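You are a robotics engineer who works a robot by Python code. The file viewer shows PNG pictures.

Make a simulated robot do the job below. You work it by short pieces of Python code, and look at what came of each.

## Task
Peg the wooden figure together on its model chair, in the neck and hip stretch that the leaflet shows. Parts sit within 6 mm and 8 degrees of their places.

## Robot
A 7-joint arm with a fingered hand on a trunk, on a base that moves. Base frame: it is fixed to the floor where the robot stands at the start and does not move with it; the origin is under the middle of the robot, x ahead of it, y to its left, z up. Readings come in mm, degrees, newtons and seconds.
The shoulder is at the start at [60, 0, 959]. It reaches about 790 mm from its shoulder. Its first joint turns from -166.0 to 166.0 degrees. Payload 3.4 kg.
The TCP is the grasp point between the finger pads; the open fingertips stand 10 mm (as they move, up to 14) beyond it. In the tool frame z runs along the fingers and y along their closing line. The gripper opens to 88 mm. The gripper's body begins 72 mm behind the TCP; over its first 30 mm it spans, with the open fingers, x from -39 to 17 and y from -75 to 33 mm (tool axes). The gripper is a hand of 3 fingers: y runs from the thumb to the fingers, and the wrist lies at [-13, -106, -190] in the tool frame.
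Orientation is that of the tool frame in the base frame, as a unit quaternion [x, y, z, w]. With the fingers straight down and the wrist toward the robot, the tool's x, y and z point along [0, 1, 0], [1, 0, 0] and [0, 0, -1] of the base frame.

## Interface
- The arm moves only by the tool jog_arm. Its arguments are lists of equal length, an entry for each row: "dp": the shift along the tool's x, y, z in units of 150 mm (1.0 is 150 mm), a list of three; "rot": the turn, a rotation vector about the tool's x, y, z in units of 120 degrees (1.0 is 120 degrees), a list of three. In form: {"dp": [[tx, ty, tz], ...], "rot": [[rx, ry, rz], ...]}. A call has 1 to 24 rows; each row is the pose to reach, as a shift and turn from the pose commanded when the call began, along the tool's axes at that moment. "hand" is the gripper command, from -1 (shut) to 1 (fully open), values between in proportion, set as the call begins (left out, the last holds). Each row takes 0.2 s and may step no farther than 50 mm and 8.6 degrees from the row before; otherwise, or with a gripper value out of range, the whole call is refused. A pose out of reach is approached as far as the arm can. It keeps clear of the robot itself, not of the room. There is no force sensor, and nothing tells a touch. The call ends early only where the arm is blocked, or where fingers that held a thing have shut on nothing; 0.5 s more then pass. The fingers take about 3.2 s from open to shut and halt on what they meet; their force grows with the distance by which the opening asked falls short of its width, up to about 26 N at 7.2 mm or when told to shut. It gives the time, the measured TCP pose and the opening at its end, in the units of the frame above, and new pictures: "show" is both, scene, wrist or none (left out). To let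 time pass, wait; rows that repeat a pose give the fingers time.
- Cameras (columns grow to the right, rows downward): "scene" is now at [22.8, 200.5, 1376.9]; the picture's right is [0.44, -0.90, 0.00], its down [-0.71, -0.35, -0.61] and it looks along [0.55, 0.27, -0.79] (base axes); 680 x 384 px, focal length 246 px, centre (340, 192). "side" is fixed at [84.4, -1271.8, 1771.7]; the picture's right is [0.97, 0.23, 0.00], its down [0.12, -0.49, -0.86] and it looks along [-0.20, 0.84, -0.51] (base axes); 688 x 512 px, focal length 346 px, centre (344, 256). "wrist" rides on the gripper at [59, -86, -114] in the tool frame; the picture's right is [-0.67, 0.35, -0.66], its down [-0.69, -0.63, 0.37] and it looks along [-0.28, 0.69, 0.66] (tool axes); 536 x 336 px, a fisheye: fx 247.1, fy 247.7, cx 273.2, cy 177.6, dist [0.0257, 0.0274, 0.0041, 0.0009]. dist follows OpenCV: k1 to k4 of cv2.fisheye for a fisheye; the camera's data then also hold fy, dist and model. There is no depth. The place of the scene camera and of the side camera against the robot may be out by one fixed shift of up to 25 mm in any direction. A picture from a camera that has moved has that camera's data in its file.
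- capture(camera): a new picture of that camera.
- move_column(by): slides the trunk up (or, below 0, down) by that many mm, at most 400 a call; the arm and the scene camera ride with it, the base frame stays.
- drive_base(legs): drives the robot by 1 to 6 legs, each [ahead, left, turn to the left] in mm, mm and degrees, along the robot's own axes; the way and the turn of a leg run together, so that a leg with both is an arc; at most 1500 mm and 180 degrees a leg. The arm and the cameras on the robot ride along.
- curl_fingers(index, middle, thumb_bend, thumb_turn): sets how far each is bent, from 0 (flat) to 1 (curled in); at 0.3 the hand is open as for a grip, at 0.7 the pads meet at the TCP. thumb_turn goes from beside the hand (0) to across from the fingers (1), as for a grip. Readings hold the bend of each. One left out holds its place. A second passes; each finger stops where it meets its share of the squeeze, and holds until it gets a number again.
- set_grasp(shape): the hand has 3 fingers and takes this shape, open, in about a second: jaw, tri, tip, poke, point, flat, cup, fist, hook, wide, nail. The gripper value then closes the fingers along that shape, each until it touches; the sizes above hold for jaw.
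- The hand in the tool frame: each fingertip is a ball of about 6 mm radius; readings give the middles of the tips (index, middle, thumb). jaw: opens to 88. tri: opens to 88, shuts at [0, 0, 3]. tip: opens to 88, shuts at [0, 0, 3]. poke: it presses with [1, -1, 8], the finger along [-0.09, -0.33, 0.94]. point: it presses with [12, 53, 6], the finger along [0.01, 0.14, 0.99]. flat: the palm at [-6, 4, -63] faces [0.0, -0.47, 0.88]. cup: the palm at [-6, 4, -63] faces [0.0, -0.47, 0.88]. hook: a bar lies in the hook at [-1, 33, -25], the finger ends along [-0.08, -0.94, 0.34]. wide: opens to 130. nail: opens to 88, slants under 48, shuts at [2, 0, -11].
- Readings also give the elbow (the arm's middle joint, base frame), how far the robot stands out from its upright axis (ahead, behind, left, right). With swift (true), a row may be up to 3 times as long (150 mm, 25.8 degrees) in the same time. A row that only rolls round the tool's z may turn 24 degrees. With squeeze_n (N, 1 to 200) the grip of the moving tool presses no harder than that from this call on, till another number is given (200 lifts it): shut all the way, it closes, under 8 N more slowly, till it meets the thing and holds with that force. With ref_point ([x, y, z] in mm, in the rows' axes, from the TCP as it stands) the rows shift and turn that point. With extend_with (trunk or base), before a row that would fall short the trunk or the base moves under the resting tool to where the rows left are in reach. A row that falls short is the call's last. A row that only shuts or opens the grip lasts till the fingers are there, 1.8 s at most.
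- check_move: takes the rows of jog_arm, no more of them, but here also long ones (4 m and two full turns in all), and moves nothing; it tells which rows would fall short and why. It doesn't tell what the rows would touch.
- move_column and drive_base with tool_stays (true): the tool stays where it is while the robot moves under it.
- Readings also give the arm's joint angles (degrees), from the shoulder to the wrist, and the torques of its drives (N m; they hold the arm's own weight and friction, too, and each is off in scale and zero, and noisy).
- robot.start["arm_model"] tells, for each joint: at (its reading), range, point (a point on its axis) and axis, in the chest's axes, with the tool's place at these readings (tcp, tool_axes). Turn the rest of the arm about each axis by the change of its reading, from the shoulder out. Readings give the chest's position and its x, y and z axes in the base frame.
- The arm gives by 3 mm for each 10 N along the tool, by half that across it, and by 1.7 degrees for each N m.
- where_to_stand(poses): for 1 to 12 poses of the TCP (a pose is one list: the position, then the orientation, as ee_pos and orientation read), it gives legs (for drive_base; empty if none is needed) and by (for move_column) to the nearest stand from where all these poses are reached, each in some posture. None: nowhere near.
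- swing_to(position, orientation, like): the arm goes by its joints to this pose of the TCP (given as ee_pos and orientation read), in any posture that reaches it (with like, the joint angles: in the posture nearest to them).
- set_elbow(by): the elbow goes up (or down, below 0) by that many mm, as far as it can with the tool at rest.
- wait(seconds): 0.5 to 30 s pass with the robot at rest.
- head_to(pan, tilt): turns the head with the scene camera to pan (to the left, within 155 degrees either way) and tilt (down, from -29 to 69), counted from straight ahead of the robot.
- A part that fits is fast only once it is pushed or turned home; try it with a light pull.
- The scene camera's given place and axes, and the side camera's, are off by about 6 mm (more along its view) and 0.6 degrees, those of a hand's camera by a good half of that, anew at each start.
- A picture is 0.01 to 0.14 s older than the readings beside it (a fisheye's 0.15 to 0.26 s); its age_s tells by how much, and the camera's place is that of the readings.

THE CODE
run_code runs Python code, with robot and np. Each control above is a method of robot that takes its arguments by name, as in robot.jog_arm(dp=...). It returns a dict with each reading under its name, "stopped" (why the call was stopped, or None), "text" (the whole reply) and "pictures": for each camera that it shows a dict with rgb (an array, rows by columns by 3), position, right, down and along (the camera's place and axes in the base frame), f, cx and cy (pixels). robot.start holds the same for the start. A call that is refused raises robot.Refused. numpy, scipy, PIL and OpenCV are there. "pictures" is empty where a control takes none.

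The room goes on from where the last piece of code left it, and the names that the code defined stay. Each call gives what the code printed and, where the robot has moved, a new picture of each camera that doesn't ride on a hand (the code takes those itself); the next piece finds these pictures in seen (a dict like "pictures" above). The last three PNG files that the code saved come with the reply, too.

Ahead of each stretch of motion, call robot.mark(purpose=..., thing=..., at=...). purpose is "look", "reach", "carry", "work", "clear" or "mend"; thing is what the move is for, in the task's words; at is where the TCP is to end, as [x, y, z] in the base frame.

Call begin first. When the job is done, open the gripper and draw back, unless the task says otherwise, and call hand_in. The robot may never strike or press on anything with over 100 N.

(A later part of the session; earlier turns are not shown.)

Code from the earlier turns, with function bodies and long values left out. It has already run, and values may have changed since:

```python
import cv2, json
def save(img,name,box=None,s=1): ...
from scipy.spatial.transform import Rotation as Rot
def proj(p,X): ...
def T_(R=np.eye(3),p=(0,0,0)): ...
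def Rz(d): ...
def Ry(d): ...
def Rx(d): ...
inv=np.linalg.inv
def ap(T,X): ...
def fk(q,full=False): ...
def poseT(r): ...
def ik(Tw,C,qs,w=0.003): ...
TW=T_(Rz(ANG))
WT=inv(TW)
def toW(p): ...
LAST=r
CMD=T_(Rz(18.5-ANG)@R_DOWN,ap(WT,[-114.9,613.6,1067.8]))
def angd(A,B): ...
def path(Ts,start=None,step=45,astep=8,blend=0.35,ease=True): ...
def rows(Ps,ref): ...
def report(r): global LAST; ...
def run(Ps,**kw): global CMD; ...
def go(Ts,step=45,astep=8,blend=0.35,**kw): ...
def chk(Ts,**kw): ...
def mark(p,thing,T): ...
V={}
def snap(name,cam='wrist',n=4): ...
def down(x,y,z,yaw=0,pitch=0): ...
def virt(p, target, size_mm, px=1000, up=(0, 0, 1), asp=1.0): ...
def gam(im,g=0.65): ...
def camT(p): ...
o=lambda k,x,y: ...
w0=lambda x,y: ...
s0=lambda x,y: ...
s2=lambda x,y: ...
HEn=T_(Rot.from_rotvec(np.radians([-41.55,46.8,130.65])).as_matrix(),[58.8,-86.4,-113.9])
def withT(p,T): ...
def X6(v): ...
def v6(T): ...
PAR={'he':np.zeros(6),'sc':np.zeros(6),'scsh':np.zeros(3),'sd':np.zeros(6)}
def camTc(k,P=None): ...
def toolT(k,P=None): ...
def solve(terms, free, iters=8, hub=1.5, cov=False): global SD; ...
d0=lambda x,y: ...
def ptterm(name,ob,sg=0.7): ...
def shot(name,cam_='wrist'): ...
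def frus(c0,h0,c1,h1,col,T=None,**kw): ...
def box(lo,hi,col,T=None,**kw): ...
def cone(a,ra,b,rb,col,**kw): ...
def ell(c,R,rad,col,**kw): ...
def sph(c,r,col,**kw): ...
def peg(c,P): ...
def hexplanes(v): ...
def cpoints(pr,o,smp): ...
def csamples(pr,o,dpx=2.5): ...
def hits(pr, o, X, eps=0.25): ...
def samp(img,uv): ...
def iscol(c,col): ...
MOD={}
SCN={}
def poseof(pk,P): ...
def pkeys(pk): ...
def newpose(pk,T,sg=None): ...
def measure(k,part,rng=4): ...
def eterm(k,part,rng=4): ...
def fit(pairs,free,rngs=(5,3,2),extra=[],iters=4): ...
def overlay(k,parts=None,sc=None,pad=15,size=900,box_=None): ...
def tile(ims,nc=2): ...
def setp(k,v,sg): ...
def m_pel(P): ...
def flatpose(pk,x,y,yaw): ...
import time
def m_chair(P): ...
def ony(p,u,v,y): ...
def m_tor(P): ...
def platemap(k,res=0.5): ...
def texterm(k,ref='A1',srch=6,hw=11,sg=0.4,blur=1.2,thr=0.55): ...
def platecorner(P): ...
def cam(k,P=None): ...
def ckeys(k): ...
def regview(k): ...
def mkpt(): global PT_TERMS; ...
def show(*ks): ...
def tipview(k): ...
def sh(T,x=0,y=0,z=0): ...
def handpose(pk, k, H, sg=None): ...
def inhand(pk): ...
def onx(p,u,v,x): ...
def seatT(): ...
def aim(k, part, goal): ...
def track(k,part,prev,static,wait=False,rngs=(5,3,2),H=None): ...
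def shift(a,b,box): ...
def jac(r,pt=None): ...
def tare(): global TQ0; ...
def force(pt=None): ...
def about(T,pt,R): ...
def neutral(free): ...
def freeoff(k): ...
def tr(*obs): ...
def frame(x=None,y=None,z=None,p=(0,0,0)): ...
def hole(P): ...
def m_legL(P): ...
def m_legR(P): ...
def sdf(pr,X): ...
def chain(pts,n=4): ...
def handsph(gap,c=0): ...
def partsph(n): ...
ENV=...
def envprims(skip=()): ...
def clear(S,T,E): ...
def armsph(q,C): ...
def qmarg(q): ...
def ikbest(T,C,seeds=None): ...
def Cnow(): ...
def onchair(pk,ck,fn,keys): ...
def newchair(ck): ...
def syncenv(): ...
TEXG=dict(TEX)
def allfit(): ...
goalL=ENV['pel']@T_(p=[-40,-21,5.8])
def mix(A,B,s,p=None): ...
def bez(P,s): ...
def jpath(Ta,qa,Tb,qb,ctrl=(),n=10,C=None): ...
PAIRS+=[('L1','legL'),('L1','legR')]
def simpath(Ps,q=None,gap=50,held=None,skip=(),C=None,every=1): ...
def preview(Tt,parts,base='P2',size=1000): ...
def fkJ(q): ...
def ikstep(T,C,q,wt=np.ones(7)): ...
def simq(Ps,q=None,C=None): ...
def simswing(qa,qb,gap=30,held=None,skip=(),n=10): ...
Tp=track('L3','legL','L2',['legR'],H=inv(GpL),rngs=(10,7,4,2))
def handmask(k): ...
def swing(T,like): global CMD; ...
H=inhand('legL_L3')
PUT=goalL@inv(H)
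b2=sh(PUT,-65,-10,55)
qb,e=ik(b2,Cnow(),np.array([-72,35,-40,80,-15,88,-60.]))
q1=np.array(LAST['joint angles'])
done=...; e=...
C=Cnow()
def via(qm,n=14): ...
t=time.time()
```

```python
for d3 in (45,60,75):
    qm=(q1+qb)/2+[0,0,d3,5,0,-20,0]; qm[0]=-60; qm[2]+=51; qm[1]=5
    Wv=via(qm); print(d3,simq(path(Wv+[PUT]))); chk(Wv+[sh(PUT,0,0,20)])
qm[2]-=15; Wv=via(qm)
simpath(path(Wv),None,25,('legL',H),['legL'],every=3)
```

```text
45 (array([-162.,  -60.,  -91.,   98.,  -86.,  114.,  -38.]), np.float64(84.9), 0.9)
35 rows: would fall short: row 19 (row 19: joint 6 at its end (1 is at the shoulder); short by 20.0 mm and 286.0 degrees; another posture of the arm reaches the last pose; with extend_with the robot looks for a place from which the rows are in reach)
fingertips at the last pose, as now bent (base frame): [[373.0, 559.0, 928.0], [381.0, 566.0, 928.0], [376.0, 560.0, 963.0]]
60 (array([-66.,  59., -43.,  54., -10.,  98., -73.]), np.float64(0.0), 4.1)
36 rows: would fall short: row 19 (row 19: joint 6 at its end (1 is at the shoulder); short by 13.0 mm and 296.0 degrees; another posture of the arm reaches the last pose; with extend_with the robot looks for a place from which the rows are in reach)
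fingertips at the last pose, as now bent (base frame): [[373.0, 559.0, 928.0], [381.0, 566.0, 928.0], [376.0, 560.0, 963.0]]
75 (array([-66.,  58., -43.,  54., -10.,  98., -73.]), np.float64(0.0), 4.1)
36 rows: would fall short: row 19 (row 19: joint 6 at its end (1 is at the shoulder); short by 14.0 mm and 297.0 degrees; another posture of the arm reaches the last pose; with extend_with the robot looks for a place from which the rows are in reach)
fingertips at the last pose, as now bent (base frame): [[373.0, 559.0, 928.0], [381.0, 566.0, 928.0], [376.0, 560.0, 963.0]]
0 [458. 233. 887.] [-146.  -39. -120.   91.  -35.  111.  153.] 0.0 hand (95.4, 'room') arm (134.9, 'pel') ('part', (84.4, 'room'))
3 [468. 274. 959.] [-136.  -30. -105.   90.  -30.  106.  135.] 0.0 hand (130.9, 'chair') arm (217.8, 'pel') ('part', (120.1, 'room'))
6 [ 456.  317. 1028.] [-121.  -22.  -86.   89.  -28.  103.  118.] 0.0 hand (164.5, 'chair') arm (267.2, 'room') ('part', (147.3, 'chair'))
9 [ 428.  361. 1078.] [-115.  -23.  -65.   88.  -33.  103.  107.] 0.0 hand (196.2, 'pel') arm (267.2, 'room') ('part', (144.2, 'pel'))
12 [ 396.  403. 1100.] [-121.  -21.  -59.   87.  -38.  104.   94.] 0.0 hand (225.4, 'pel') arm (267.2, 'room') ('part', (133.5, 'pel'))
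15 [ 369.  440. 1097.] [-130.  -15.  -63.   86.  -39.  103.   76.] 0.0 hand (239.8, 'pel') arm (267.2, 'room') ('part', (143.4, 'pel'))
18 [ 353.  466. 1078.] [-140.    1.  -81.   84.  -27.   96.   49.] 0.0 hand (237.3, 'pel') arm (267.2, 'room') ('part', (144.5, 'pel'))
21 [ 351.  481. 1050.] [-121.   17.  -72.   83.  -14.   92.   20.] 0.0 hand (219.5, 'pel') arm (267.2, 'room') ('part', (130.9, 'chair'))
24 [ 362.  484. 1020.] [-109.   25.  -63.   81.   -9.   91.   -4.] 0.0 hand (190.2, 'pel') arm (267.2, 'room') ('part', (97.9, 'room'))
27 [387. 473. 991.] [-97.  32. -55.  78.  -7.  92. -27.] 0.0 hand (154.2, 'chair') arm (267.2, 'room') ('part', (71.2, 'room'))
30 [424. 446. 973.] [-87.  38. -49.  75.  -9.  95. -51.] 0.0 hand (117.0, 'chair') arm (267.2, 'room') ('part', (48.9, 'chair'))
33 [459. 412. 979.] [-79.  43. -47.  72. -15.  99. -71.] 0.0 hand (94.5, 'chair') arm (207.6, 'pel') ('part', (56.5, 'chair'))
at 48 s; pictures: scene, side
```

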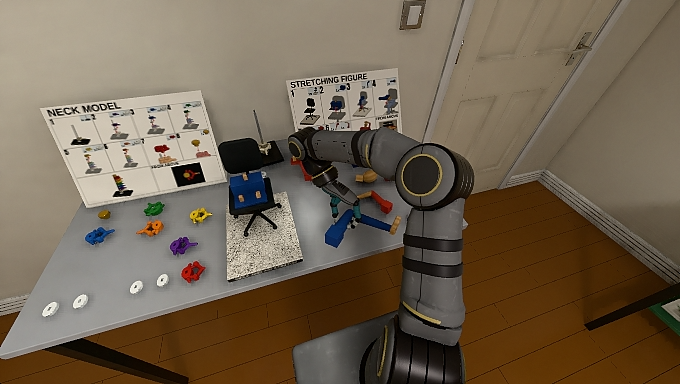

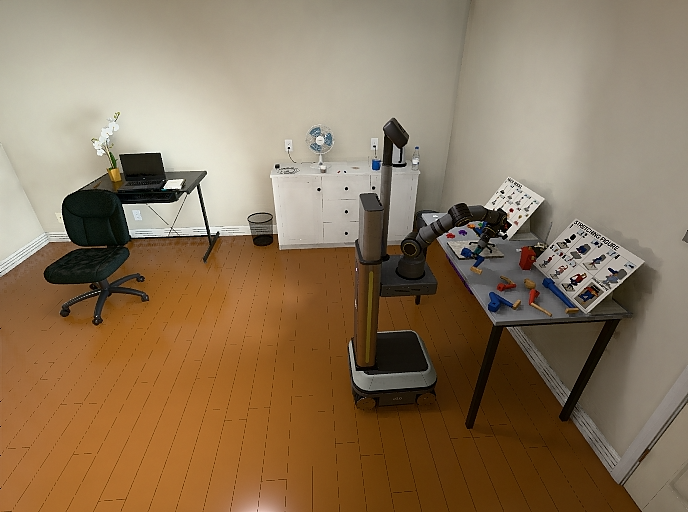

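```python
def rows(Ps,ref):
    D=[inv(ref)@T for T in Ps]; rv=[]; prev=np.zeros(3)
    for d in D:
        v=np.degrees(Rot.from_matrix(d[:3,:3]).as_rotvec()); n=np.linalg.norm(v)
        if n>1:
            w=v/n*(n-360)
            if np.linalg.norm(w-prev)<np.linalg.norm(v-prev): v=w
        rv.append((v/120).tolist()); prev=v
    return dict(dp=[(d[:3,3]/150).tolist() for d in D],rot=rv)
def chk(Ts,**kw):
    Ps=path(Ts,**kw); n=len(Ps)
    if n>24: Ps=[Ps[int(round(i))] for i in np.linspace(0,n-1,24)]
    t=robot.check_move(**rows(Ps,CMD))['text'].split('\n')[0]; print(n,'rows:',t); return t.startswith('every')
if chk(Wv+[sh(PUT,0,0,20),PUT]):
    go(Wv)
    Tp=track('L4','legL','L3',['chair','pel','tor'],wait=True,rngs=(10,7,4,2))
    print('rel',v6(inv(goalL)@Tp))
    save(overlay('L4',box_=(0,0,536,336),size=1340),'a.png')
```

```text
36 rows: every row is in reach
t 53.4 stopped None pos [ 357.76  486.88 1029.4 ] err [ 1.2   2.45 -0.65  0.14 -0.04 -0.07] gap 18.4 
 q [-110.6, 21.5, -63.3, 81.1, -11.0, 91.2, 4.5] tq [-0.81, -5.47, -2.05, -6.09, -0.69, -0.07, 0.01] 
 tips [[2.5, 16.3, 3.6], [-8.1, 16.6, 4.0], [-6.2, -17.8, 2.5]] elbow [ 114.44  331.29 1192.7 ]
t 56.7 stopped None pos [460.75 411.6  979.8 ] err [ 1.39 -0.32  1.23  0.11 -0.23 -0.06] gap 16.9 
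 q [-78.7, 42.6, -46.4, 72.2, -15.2, 98.5, -70.6] tq [-0.73, -9.12, -2.99, -5.18, -1.01, 0.14, -0.1] 
 tips [[5.8, 17.0, 4.1], [-10.1, 13.2, 2.6], [2.9, -16.5, 2.3]] elbow [ 187.36  403.54 1133.5 ]
t 57.2 stopped None pos [460.75 411.6  979.8 ] err [ 1.39 -0.32  1.23  0.1  -0.15 -0.14] gap 17.1 
 q [-78.7, 42.6, -46.4, 72.2, -15.2, 98.5, -70.6] tq [-0.23, -8.67, -2.78, -5.46, -0.91, 0.2, -0.09] 
 tips [[6.6, 18.1, 4.0], [-8.8, 14.2, 3.3], [0.6, -16.9, 2.5]] elbow [ 187.36  403.54 1133.5 ]
L4 tool err by camera [-0.55 -0.57 -0.8   0.25 -0.11 -0.23]
part fit (90, 1.4973786815974501, 0.37931760743401444) slip [ -0.17   1.74   3.73  -7.32  10.25 -13.22] sd [0.61 2.8  0.71 0.27 0.24 1.88] 
view fit (212, 0.5744372341791094, 0.1694592578429166) tool err [ 1.16 -2.02  0.73  0.07 -0.19 -0.38] sd [0.35 0.44 0.19 0.07 0.07 0.04]
rel [-64.23  -8.71  59.71  -7.21  10.1  -13.61]
at 57 s; pictures: scene, side, a.png
```

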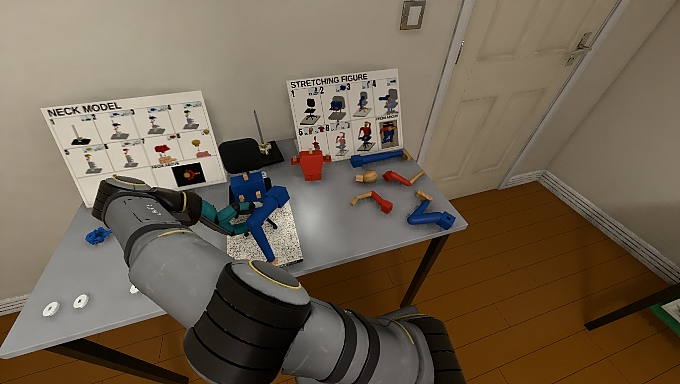

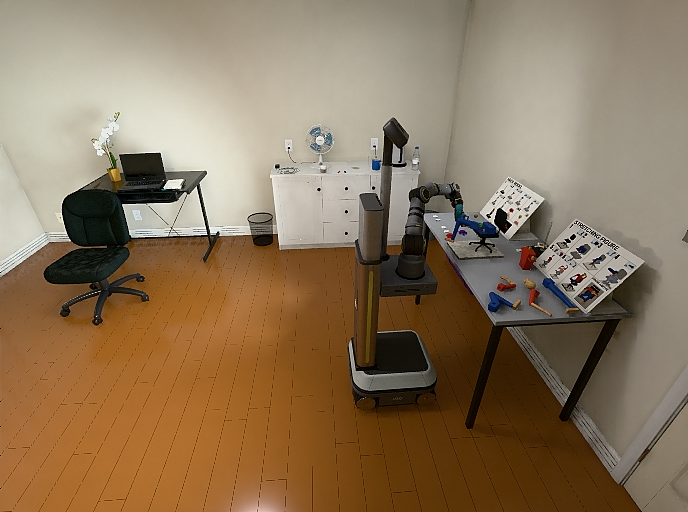

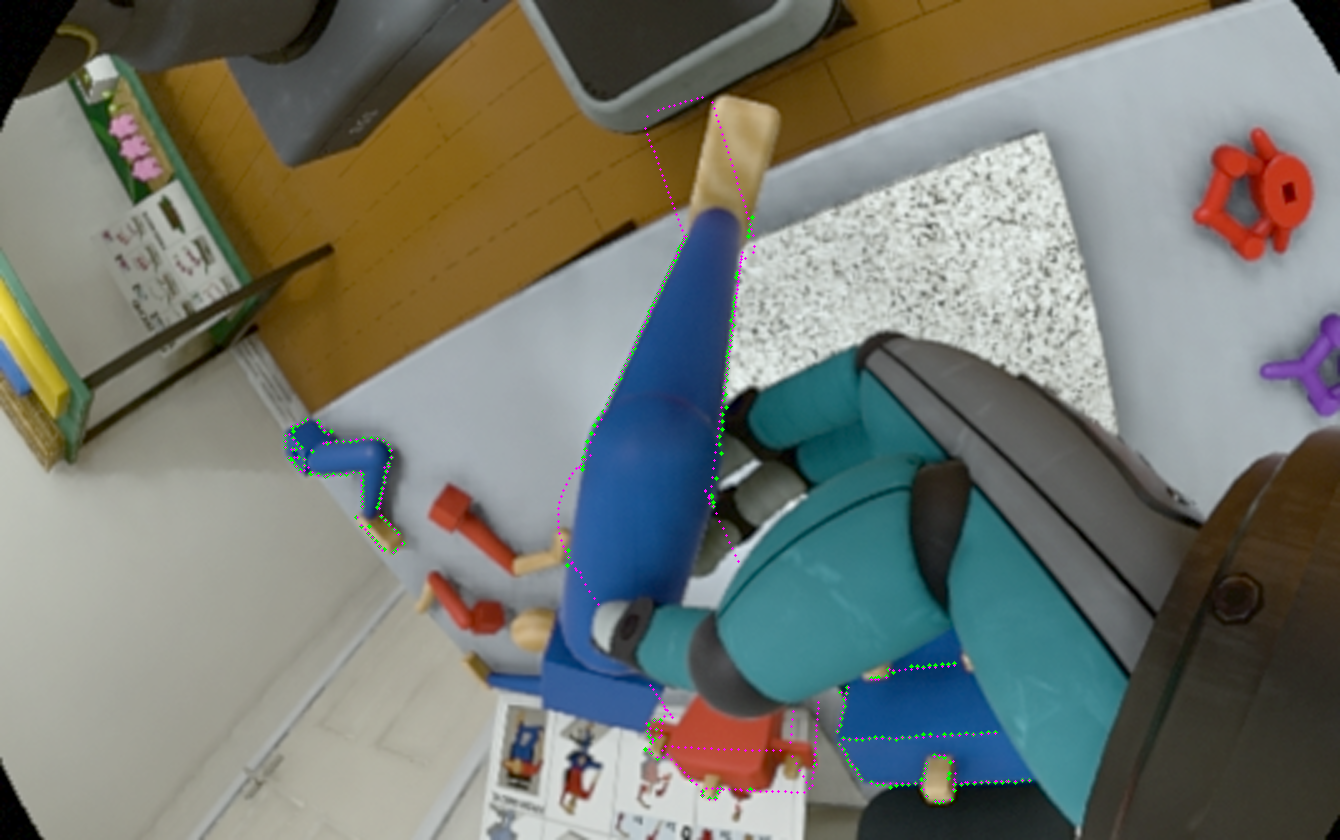

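```python
def ptfit(k,pk,free,items):
    # items: (view, model point, u, v)
    terms=[((lambda P,kk=kk,X=X,u=u,v=v:(proj(cam(kk,P),ap(poseof(pk,P),X))[0]-[u,v])/3),pkeys(pk)) for kk,X,u,v in items]
    return solve(terms,free,30,hub=100)
shot('SL4','scene'); SCN['SL4']=dict(SCN['L4'])
print(fit([('SL4',n) for n in ('chair','pel','tor','legR')],['v_SL4'],(3,2)))
hk=handpose('legL_L4','L4',H@T_(p=[-48,0,16])@T_(Rz(-40))@T_(p=[48,0,-16]))
print(ptfit('L4','legL_L4',[hk],[('L4',[-129,0,-104],745/2.5,108/2.5),('L4',[-85,0,15],643/2.5,470/2.5),('L4',[-87,0,-92],716/2.5,232/2.5),('L4',[-17.7,-16.8,32.7],543/2.5,670/2.5),('L4',[17.7,-16.8,32.7],543/2.5,706/2.5),('SL4',[0,0,16],279.5,195),('SL4',[-85,0,15],254,221)]))
print(fit([('L4','legL'),('SL4','legL')],[hk],(7,5,3,2)),SD[hk])
H4=inhand('legL_L4'); Tp=poseof('legL_L4',PAR)
print('rel',v6(inv(goalL)@Tp)); print('tips in part',ap(inv(H4),V['L4']['tips']),'\nbefore',ap(inv(H),V['L3']['tips']))
save(tile([overlay('L4',['legL'],size=800),overlay('SL4',['legL','pel'],size=800)]),'a.png')
PUT=goalL@inv(H4)
print('self',clear(handsph(22),inv(H4),[('me',np.eye(4),MOD['legL'](PAR))]))
simpath(path([sh(PUT,-15,0,32),sh(PUT,0,0,20),PUT]),None,22,('legL',H4),['legL'])
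```

```text
(212, 0.47070204172600555, 0.19368617254113918)
(14, 0.31157724576635115, 0.25690927909937733)
(290, 0.8030258151130338, 0.38459700877687036) [0.14 0.09 0.11 0.06 0.11 0.07]
rel [-85.73 -49.47  52.72 -11.15   7.27 -42.94]
tips in part [[-50.79   2.46  -2.06]
 [-42.73  14.75   4.01]
 [-47.37   1.45  33.3 ]] 
before [[-51.57  -1.13  -2.33]
 [-41.63   2.74  -1.73]
 [-48.14  -1.59  33.31]]
self (-4.7, 'me', [0.0, -17.0, 3.0])
0 [464. 413. 977.] [-81.  41. -46.  75. -17.  94. -71.] 0.0 hand (90.8, 'pel') arm (212.3, 'pel') ('part', (55.8, 'chair'))
1 [472. 416. 973.] [-84.  37. -46.  81. -20.  87. -72.] 0.0 hand (82.0, 'pel') arm (218.1, 'pel') ('part', (49.5, 'pel'))
2 [481. 418. 970.] [-87.  33. -47.  86. -23.  80. -73.] 0.0 hand (73.4, 'pel') arm (222.5, 'pel') ('part', (39.9, 'pel'))
3 [489. 421. 967.] [-90.  28. -47.  92. -27.  73. -74.] 0.0 hand (65.1, 'pel') arm (225.5, 'pel') ('part', (28.3, 'pel'))
4 [497. 423. 963.] [-92.  24. -48.  98. -31.  65. -74.] 0.0 hand (56.9, 'pel') arm (227.1, 'pel') ('part', (21.7, 'pel'))
5 [505. 425. 960.] [-94.  20. -49. 103. -36.  58. -74.] 0.0 hand (49.1, 'pel') arm (227.3, 'pel') ('part', (17.9, 'pel'))
6 [523. 427. 946.] [-92.  21. -49. 105. -36.  51. -76.] 0.0 hand (26.7, 'pel') arm (208.7, 'pel') ('part', (4.2, 'pel'))
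7 [525. 427. 926.] [-91.  23. -48. 106. -36.  48. -74.] 0.0 hand (15.1, 'chair') arm (194.7, 'pel') ('part', (-0.2, 'pel'))
at 57 s; pictures: a.png
```

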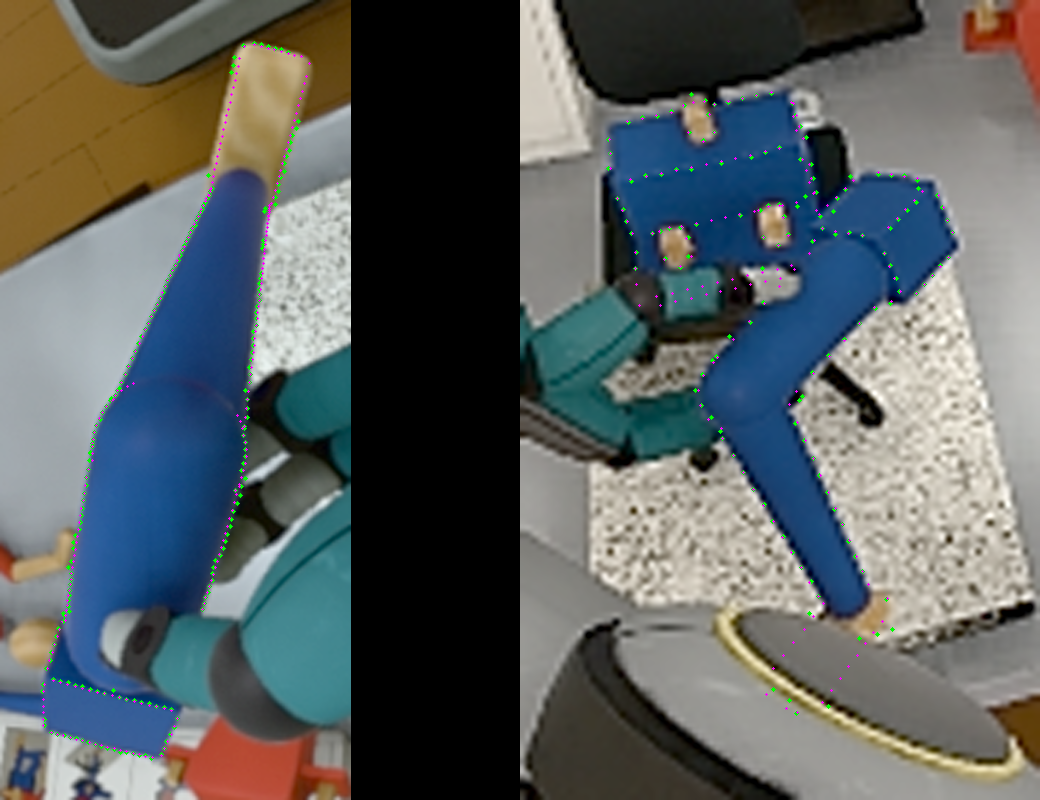

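```python
def track2(k,part,prev,static,wait=True,rngs=(8,5,3,2),H=None,scene=True):
    Tp=track(k,part,prev,static,wait,rngs,H)
    if scene:
        s_='S'+k; shot(s_,'scene'); SCN[s_]=dict(SCN[k]); fit([(s_,n) for n in static],['v_'+s_],(3,2))
        hk='h_'+SCN[k][part]; r_=fit([(k,part),(s_,part)],[hk],(3,2)); T2=poseof(SCN[k][part],PAR); print('with scene',r_,v6(inv(Tp)@T2)); Tp=T2
    print('tips in part',ap(inv(inhand(SCN[k][part])),V[k]['tips']).round(1).tolist())
    return Tp
T1=aim('L4','legL',sh(goalL,-4,0,24))
go([mix(CMD,T1,0.8,sh(T1,-22,0,14)[:3,3]),T1],step=30)
Tp=track2('L5','legL','L4',['chair','pel','tor'])
print('rel',v6(inv(goalL)@Tp))
save(tile([overlay('L5',['legL','pel'],size=800),overlay('SL5',['legL','pel'],size=800)]),'a.png')
```

```text
t 59.1 stopped None pos [520.   427.86 950.3 ] err [ 0.45 -0.89  0.73 -0.25 -0.18  0.06] gap 17.4 
 q [-90.9, 18.9, -47.0, 105.5, -38.4, 52.2, -75.1] tq [-0.9, -5.94, -1.84, -6.21, -0.9, -0.02, -0.07] 
 tips [[4.6, 18.2, 3.6], [-8.4, 13.7, 1.6], [0.6, -16.9, 2.5]] elbow [ 147.24  323.23 1201.3 ]
t 59.6 stopped None pos [520.06 427.73 950.4 ] err [ 0.51 -1.02  0.83 -0.28 -0.09  0.01] gap 17.4 
 q [-90.9, 18.8, -47.0, 105.6, -38.4, 52.2, -75.1] tq [-0.17, -5.48, -1.59, -6.65, -0.74, 0.07, -0.1] 
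 tips [[4.6, 18.2, 3.6], [-8.4, 13.7, 1.6], [0.6, -16.9, 2.5]] elbow [ 147.24  323.23 1201.3 ]
L5 tool err by camera [-0.32 -1.19  0.42 -0.09 -0.07 -0.06]
part fit (205, 1.0096396530203589, 0.6175574485796262) slip [-0.18  0.03  1.68  3.31 -1.32 -1.36] sd [0.18 0.1  0.12 0.06 0.12 0.08] 
view fit (383, 0.5273730135753593, 0.198910327498254) tool err [ 1.61 -1.66  1.21 -0.26 -0.18 -0.08] sd [0.19 0.32 0.1  0.06 0.04 0.02]
with scene (248, 1.0089754874408017, 0.5729927248980785) [ 0.05 -0.08 -0.04 -0.01 -0.01 -0.04]
tips in part [[-50.1, 3.0, -2.5], [-44.5, 14.4, 3.2], [-46.5, 2.2, 32.6]]
rel [-3.55  0.57 26.32  2.85 -1.49 -1.09]
at 60 s; pictures: scene, side, a.png
```

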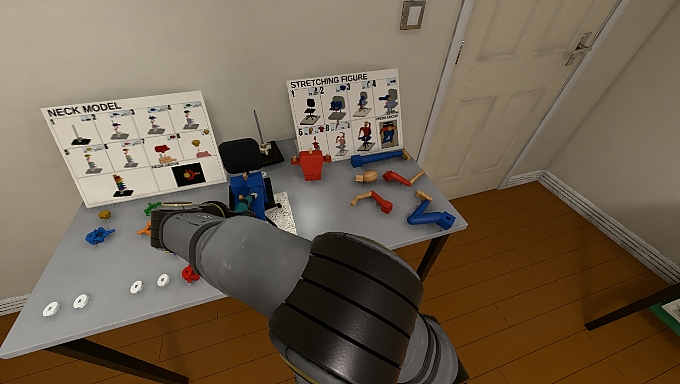

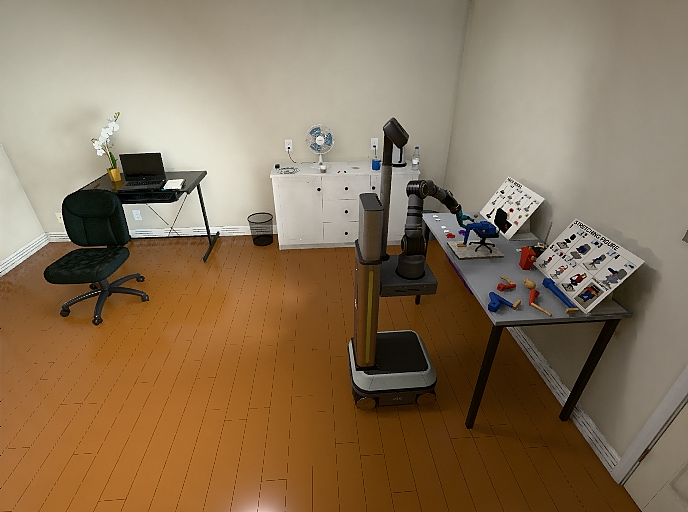

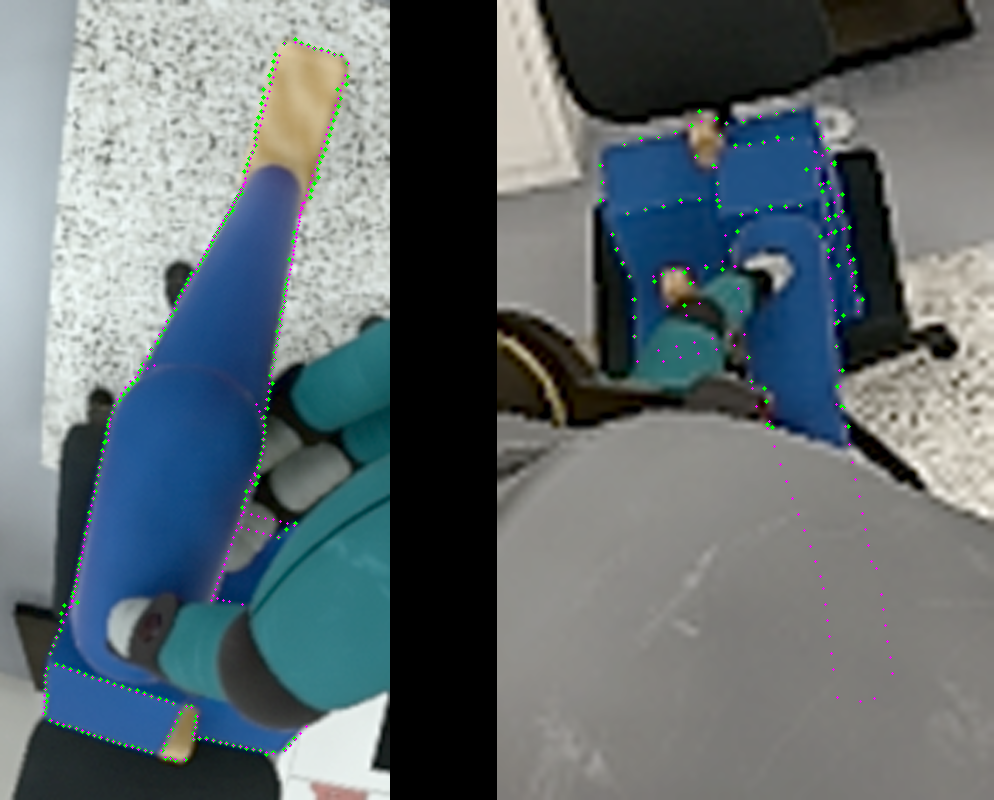

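```python
V['L3'].pop('mask',None)
PAIRS+=[('L3','legL'),('L3','legR')]+[(k,n) for k in ('L4','SL4','L5') for n in ('legL','chair','pel','tor','legR')]
for k in ('L4','L5'): TEXG[k]=texterm(k)
allfit(); show('g_hip','g_legL','g_foot','chair1','m_pel','g_tor','g_tor2','g_legR'); syncenv()
goalL=ENV['pel']@T_(p=[-40,-21,5.8])
print('rel',v6(inv(goalL)@poseof('legL_L5',PAR)),SD['h_legL_L5'])
T1=aim('L5','legL',sh(goalL,0,0,18))
go([T1],step=5,astep=2)
Tp=track2('L6','legL','L5',['chair','pel','tor'],scene=False)
print('rel',v6(inv(goalL)@Tp)); tare()
```

```text
(7953, 0.5588102399397277, 0.2301853990947271)
g_hip [17.71 16.77 32.63] +- [0.1  0.07 0.12]
g_legL [ -22.01   17.11   15.82  -84.85   16.18   13.87   12.85  -88.68  -92.      8.72 -105.41 -103.17] +- [2.   0.15 0.09 0.19 0.29 0.05 0.05 0.43 3.99 0.17 0.51 0.48]
g_foot [26.44 10.59  5.51] +- [0.27 0.11 0.23]
chair1 [614.15 443.48   1.53] +- [0.54 0.52 0.09]
m_pel [-0.55  0.66  0.47  0.04 -0.19  0.23] +- [0.24 0.17 0.26 0.15 0.16 0.15]
g_tor [ 17.74  28.79  19.22  19.09  39.22  75.22 108.26  10.25] +- [0.28 0.1  2.94 0.93 0.2  1.53 0.27 0.93]
g_tor2 [13.05 67.47 74.29 82.16 54.97 -0.88 -0.74] +- [0.14 0.16 0.24 0.24 0.13 0.29 0.34]
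g_legR [-23.19   3.01  17.03  15.65 -79.5   54.99  34.44  13.95  12.92 -73.74 -37.81  42.9    8.65] +- [1.14 1.04 0.67 0.25 0.88 1.35 1.26 0.15 0.16 0.87 4.94 1.23 0.27]
rel [-3.36  0.49 26.23  2.66 -1.64 -1.2 ] [0.56 0.43 0.46 0.09 0.21 0.09]
t 60.6 stopped None pos [524.26 428.39 943.8 ] err [ 0.93  0.32  1.32 -0.   -0.05 -0.31] gap 17.5 
 q [-88.7, 21.2, -45.6, 104.2, -36.6, 52.3, -78.7] tq [0.07, -5.58, -1.49, -6.74, -0.7, 0.03, -0.13] 
 tips [[4.1, 16.9, 4.3], [-8.7, 14.3, 3.0], [-0.6, -17.6, 2.1]] elbow [ 152.23  331.62 1196.1 ]
t 61.1 stopped None pos [524.36 428.36 943.8 ] err [ 1.03  0.29  1.32 -0.   -0.05 -0.31] gap 17.5 
 q [-88.7, 21.2, -45.6, 104.2, -36.6, 52.3, -78.7] tq [-0.5, -6.26, -1.82, -6.14, -0.8, 0.03, -0.06] 
 tips [[4.1, 16.9, 4.3], [-8.7, 14.3, 3.0], [-0.6, -17.6, 2.1]] elbow [ 152.23  331.62 1196.1 ]
L6 tool err by camera [ 0.06 -0.36 -0.2   0.06 -0.05 -0.35]
part fit (206, 0.9294355322609202, 0.5101769437639002) slip [ 0.03 -0.2   0.08 -1.68  1.37 -0.23] sd [0.16 0.11 0.13 0.06 0.12 0.08] 
view fit (406, 0.5151603226587848, 0.21862665093049571) tool err [ 0.72  0.64 -0.44 -0.05 -0.02 -0.25] sd [0.16 0.28 0.08 0.06 0.03 0.02]
tips in part [[-50.3, 3.3, -2.4], [-44.5, 14.3, 1.8], [-47.9, 2.6, 32.4]]
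rel [ 0.62  1.47 17.01 -1.47  1.45 -0.43]
at 61 s; pictures: scene, side
```

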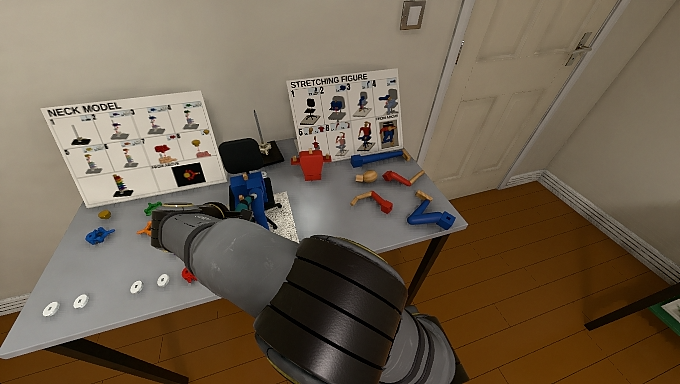

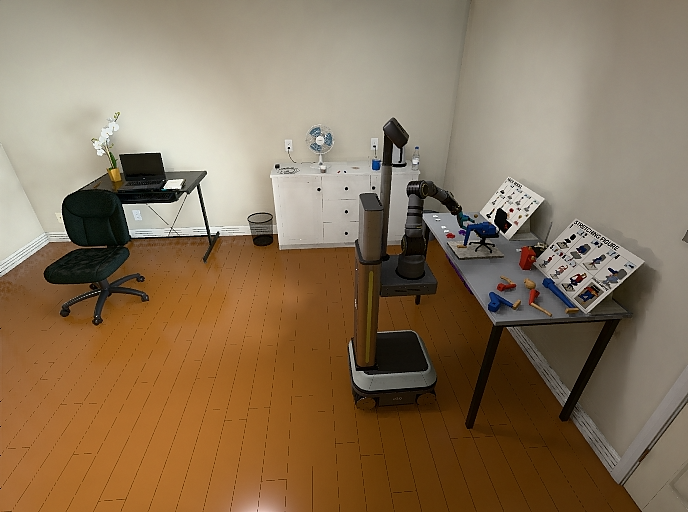

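```python
T1=aim('L6','legL',sh(goalL,0,0,16.5)@T_(Ry(1)))
mark('work','standing (left) leg',sh(T1,0,0,-17))
run([T1]+path([sh(T1,0,0,-11)],T1,step=3))
print('F',force())
Tp=track2('L7','legL','L6',['chair','pel','tor'],scene=False,wait=False)
print('rel',v6(inv(goalL)@Tp))
```

```text
t 62.7 stopped None pos [525.28 425.65 931.2 ] err [ 2.62 -0.14  0.47 -0.17 -0.13 -0.26] gap 17.9 
 q [-89.0, 20.7, -46.0, 107.1, -38.1, 48.9, -76.0] tq [-0.34, -5.42, -1.87, -5.84, -0.88, -0.01, -0.04] 
 tips [[4.1, 16.9, 4.3], [-8.7, 14.3, 3.0], [-0.6, -17.6, 2.1]] elbow [ 152.26  331.71 1193.8 ]
F [-0.94  0.37  0.53]
L7 tool err by camera [ 0.58 -1.42 -0.11 -0.02 -0.08 -0.22]
part fit (201, 0.948967147788305, 0.45680650658628563) slip [ 0.7   0.24 -1.24  0.07  0.59  0.29] sd [0.18 0.11 0.2  0.06 0.15 0.08] 
view fit (404, 0.5211085528869379, 0.2342363086885335) tool err [ 0.78 -0.61  1.21 -0.19 -0.1  -0.17] sd [0.15 0.26 0.08 0.05 0.03 0.02]
tips in part [[-50.9, 3.3, -1.7], [-45.1, 14.3, 2.6], [-49.0, 2.6, 33.1]]
rel [ 0.76 -0.98  5.98 -0.08  1.51  0.37]
at 63 s; pictures: scene, side
```

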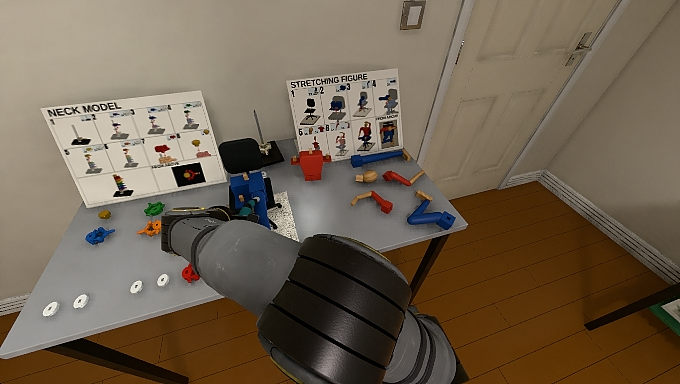

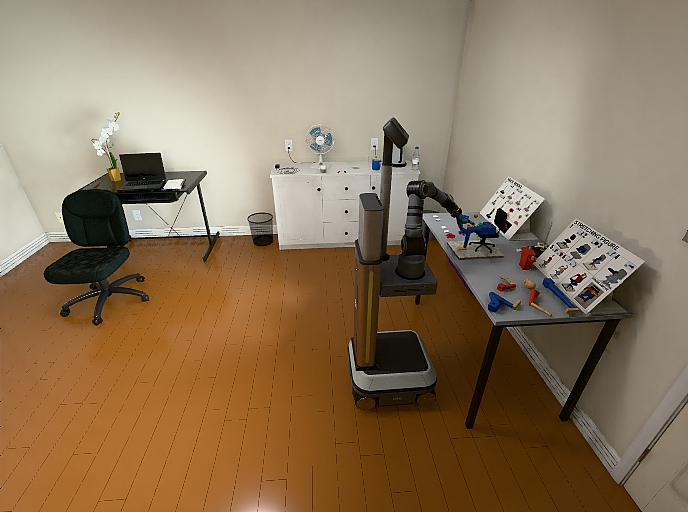

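```python
T1=sh(about(CMD,goalL[:3,3],Ry(1.5)),-0.5,0.6,-11)
go([T1],step=2.5)
print('F',force())
Tp=track2('L8','legL','L7',['chair','pel','tor'],scene=False,wait=False)
print('rel',v6(inv(goalL)@Tp))
```

```text
t 64.0 stopped None pos [523.51 425.69 923.7 ] err [ 0.76 -0.7   2.62 -0.21 -0.41 -0.33] gap 17.9 
 q [-87.6, 22.0, -44.8, 106.5, -36.3, 48.7, -77.2] tq [-0.86, -4.33, -0.59, -3.4, 0.64, -0.44, -0.06] 
 tips [[3.9, 15.8, 3.2], [-9.5, 14.0, 2.5], [0.7, -18.9, 1.6]] elbow [ 156.34  339.23 1192.  ]
F [-0.64 -0.64 10.34]
L8 tool err by camera [ 1.26 -0.12  0.88 -0.2  -0.62 -0.47]
part fit (212, 0.8889701307287452, 0.422448082840217) slip [ 0.6   0.21  2.91 -0.01 -2.81  0.05] sd [0.17 0.12 0.14 0.06 0.13 0.09] 
view fit (447, 0.5337298022774275, 0.21603536368402843) tool err [ 1.01 -0.7   2.55 -0.28 -0.48 -0.29] sd [0.14 0.23 0.07 0.05 0.03 0.02]
tips in part [[-52.4, 3.7, -0.8], [-45.7, 15.0, 2.3], [-49.0, 1.4, 33.8]]
rel [ 1.45 -0.39 -0.45 -0.13 -0.18  0.3 ]
at 64 s; pictures: scene, side
```

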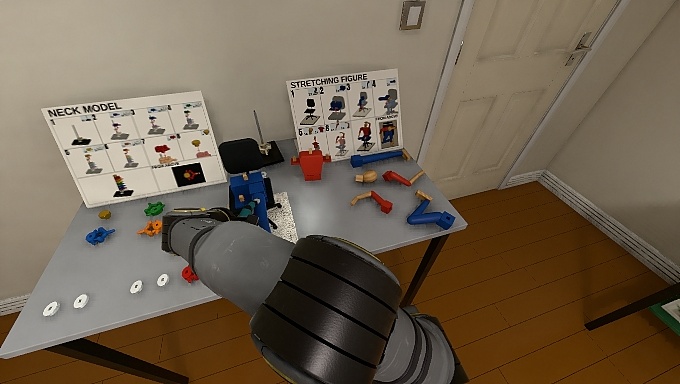

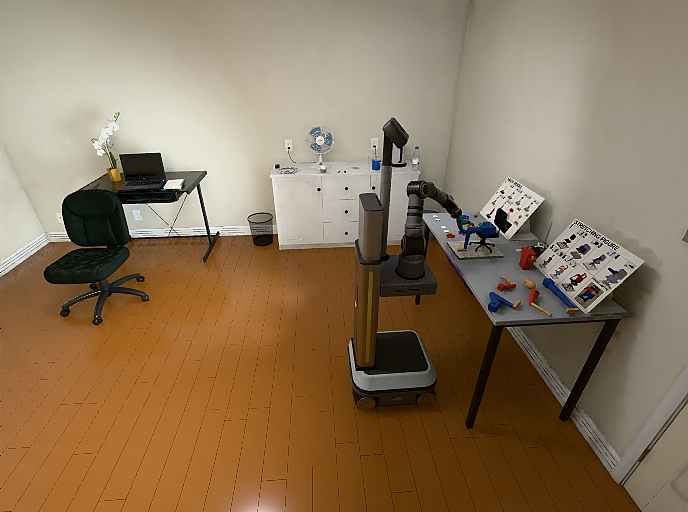

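```python
go([sh(CMD,0,0,6.5)],step=2.5)
print('F',force())
Tp=track2('L9','legL','L8',['chair','pel'],scene=False,wait=False)
print('rel',v6(inv(goalL)@Tp))
```

```text
t 65.1 stopped None pos [523.88 426.2  928.3 ] err [ 1.13 -0.19  0.72 -0.15 -0.14 -0.25] gap 17.8 
 q [-87.4, 21.1, -44.7, 106.0, -36.1, 49.5, -78.1] tq [-0.05, -6.13, -1.47, -6.09, -0.45, 0.07, -0.2] 
 tips [[5.6, 16.0, 4.1], [-9.2, 13.9, 2.1], [0.0, -18.3, 2.3]] elbow [ 156.1   333.22 1193.9 ]
F [0.36 0.05 1.35]
L9 tool err by camera [ 0.94  0.13 -0.08 -0.07 -0.15 -0.28]
part fit (216, 1.0036192882734656, 0.4265069242253058) slip [-1.05 -0.93 -1.87 -1.41  2.31 -0.2 ] sd [0.16 0.14 0.16 0.06 0.13 0.1 ] 
view fit (308, 0.397477186133109, 0.21476140531877755) tool err [ 1.36 -0.1  -0.51 -0.26 -0.16 -0.26] sd [0.25 0.31 0.08 0.07 0.06 0.02]
tips in part [[-51.5, 2.6, -1.5], [-45.3, 15.6, 2.9], [-48.5, 1.7, 33.2]]
rel [ 0.69 -0.69  0.83 -1.51  2.45  0.12]
at 65 s; pictures: scene, side
```

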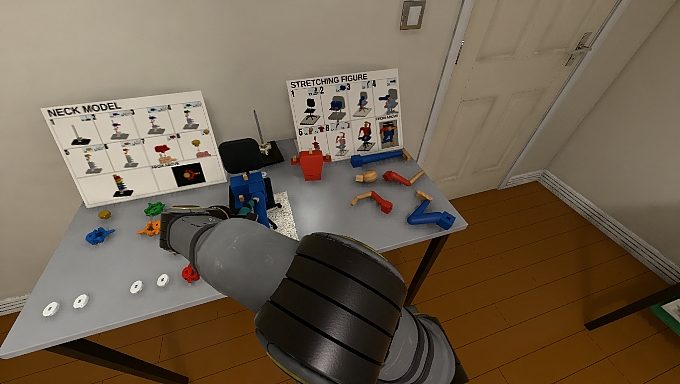

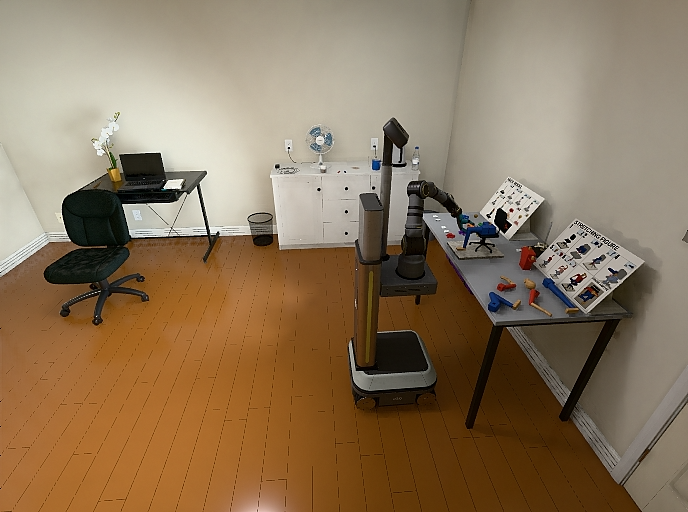

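```python
go([sh(about(CMD,goalL[:3,3],Rx(1.3)@Ry(-1)),0,0,5)],step=2.5)
print('F',force())
Tp=track2('L10','legL','L9',['chair','pel'],scene=False,wait=True)
print('F',force())
print('rel',v6(inv(goalL)@Tp))
```

```text
t 66.1 stopped None pos [523.76 425.19 932.4 ] err [ 1.34 -0.8   0.63  0.03  0.22 -0.25] gap 18.1 
 q [-88.0, 19.7, -45.1, 106.7, -36.9, 48.9, -77.0] tq [-1.06, -6.31, -1.81, -6.06, -0.84, 0.09, -0.02] 
 tips [[5.0, 16.1, 4.2], [-9.2, 13.9, 2.1], [0.0, -18.3, 2.3]] elbow [ 154.99  330.73 1197.4 ]
F [ 0.86  0.   -0.91]
t 66.6 stopped None pos [523.6  425.34 932.8 ] err [ 1.18 -0.64  1.03  0.03  0.22 -0.25] gap 18.1 
 q [-88.0, 19.7, -45.1, 106.7, -36.9, 48.9, -77.0] tq [-0.52, -5.84, -1.57, -6.32, -0.68, 0.1, -0.06] 
 tips [[5.0, 16.1, 4.2], [-9.2, 13.9, 2.1], [0.0, -18.3, 2.3]] elbow [ 154.99  330.73 1197.4 ]
L10 tool err by camera [ 1.46 -0.26  1.45  0.11  0.21 -0.32]
part fit (207, 0.8558340200432973, 0.46588545518849833) slip [-0.28  0.55 -1.55 -0.62  2.06  0.23] sd [0.17 0.13 0.2  0.05 0.14 0.1 ] 
view fit (302, 0.6800697014810319, 0.3215167701685374) tool err [ 1.63  0.18 -0.66 -0.08  0.3  -0.35] sd [0.25 0.35 0.09 0.08 0.06 0.02]
tips in part [[-50.8, 2.7, -1.7], [-45.1, 15.2, 3.0], [-49.4, 0.9, 33.0]]
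F [ 0.81  0.   -0.11]
rel [ 0.48  0.08  3.69 -0.67  3.91  0.28]
at 67 s; pictures: scene, side
```

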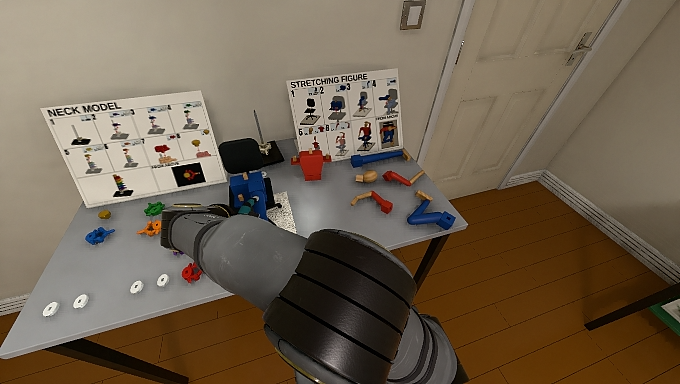

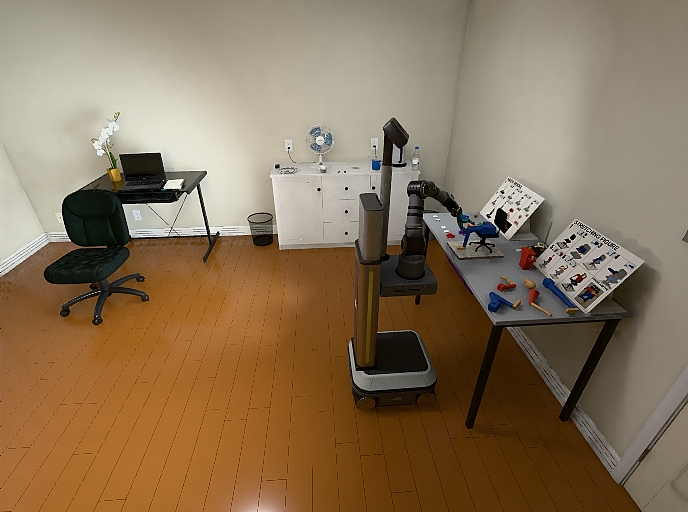

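```python
for k in ('L5','L6','L7','L8','L9','L10'):
    old=SCN[k]['pel']; v0=PAR['v_'+k].copy()
    r1=fit([(k,'chair')],['v_'+k],(3,2),[texterm(k)])
    newpose('tmp',poseof(old,PAR),[1,1,3,3,3,3]); SCN[k]['pel']='tmp'
    r2=fit([(k,'pel')],['tmp'],(4,2)); print(k,r1,r2,PAR['tmp'],SD['tmp'],'leg',v6(inv(goalL)@poseof(SCN[k]['legL'],PAR)))
    SCN[k]['pel']=old; PAR['v_'+k]=v0
PAR.pop('tmp')
save(tile([overlay(k,['pel','chair'],size=800,box_=(170,170,400,336)) for k in ('L7','L8','L9','L10')]),'a.png')
```

```text
L5 (238, 0.253603255691884, 0.13909853839475517) (29, 0.44444409022814985, 0.18112791113662272) [ 0.2  -0.66  0.1  -0.52  0.06 -0.57] [0.92 0.42 0.36 0.5  0.53 1.02] leg [-3.39  0.28 26.17  2.77 -1.67 -1.15]
L6 (214, 0.2528954390349393, 0.14121297947937705) (78, 0.6974167082687299, 0.31553902613486107) [-0.13 -0.38  0.09 -0.02 -0.39 -0.1 ] [0.55 0.21 0.22 0.28 0.28 0.61] leg [ 0.54  1.3  16.97 -1.39  1.4  -0.41]
L7 (203, 0.31284651366768573, 0.13110690724928986) (88, 0.41596023700370044, 0.232454587338696) [ 0.41 -0.56 -0.07 -0.17 -0.37 -0.01] [0.51 0.2  0.18 0.25 0.25 0.61] leg [ 0.73 -1.23  5.93  0.04  1.47  0.38]
L8 (221, 0.3112137417454182, 0.1411358292354592) (112, 0.5426278760980752, 0.2262833207772747) [ 0.6  -0.21 -0.15 -0.19 -0.34  0.3 ] [0.42 0.18 0.14 0.22 0.2  0.51] leg [ 1.41 -0.44 -0.47 -0.11 -0.21  0.29]
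L9 (203, 0.2201818020111408, 0.1418422994163393) (109, 0.5246180649743731, 0.25033323308574706) [-0.06 -0.56  0.15 -0.28 -0.33  0.02] [0.43 0.19 0.15 0.23 0.2  0.51] leg [ 0.66 -0.89  0.84 -1.41  2.42  0.13]
L10 (207, 0.20186140888717302, 0.13252752091471365) (91, 0.5411788772070953, 0.2790556320894868) [-0.01 -0.49  0.86 -0.32  1.68 -0.94] [0.49 0.2  0.18 0.24 0.24 0.55] leg [ 0.2  -0.16  4.31 -0.52  3.85  0.35]
at 67 s; pictures: a.png
```

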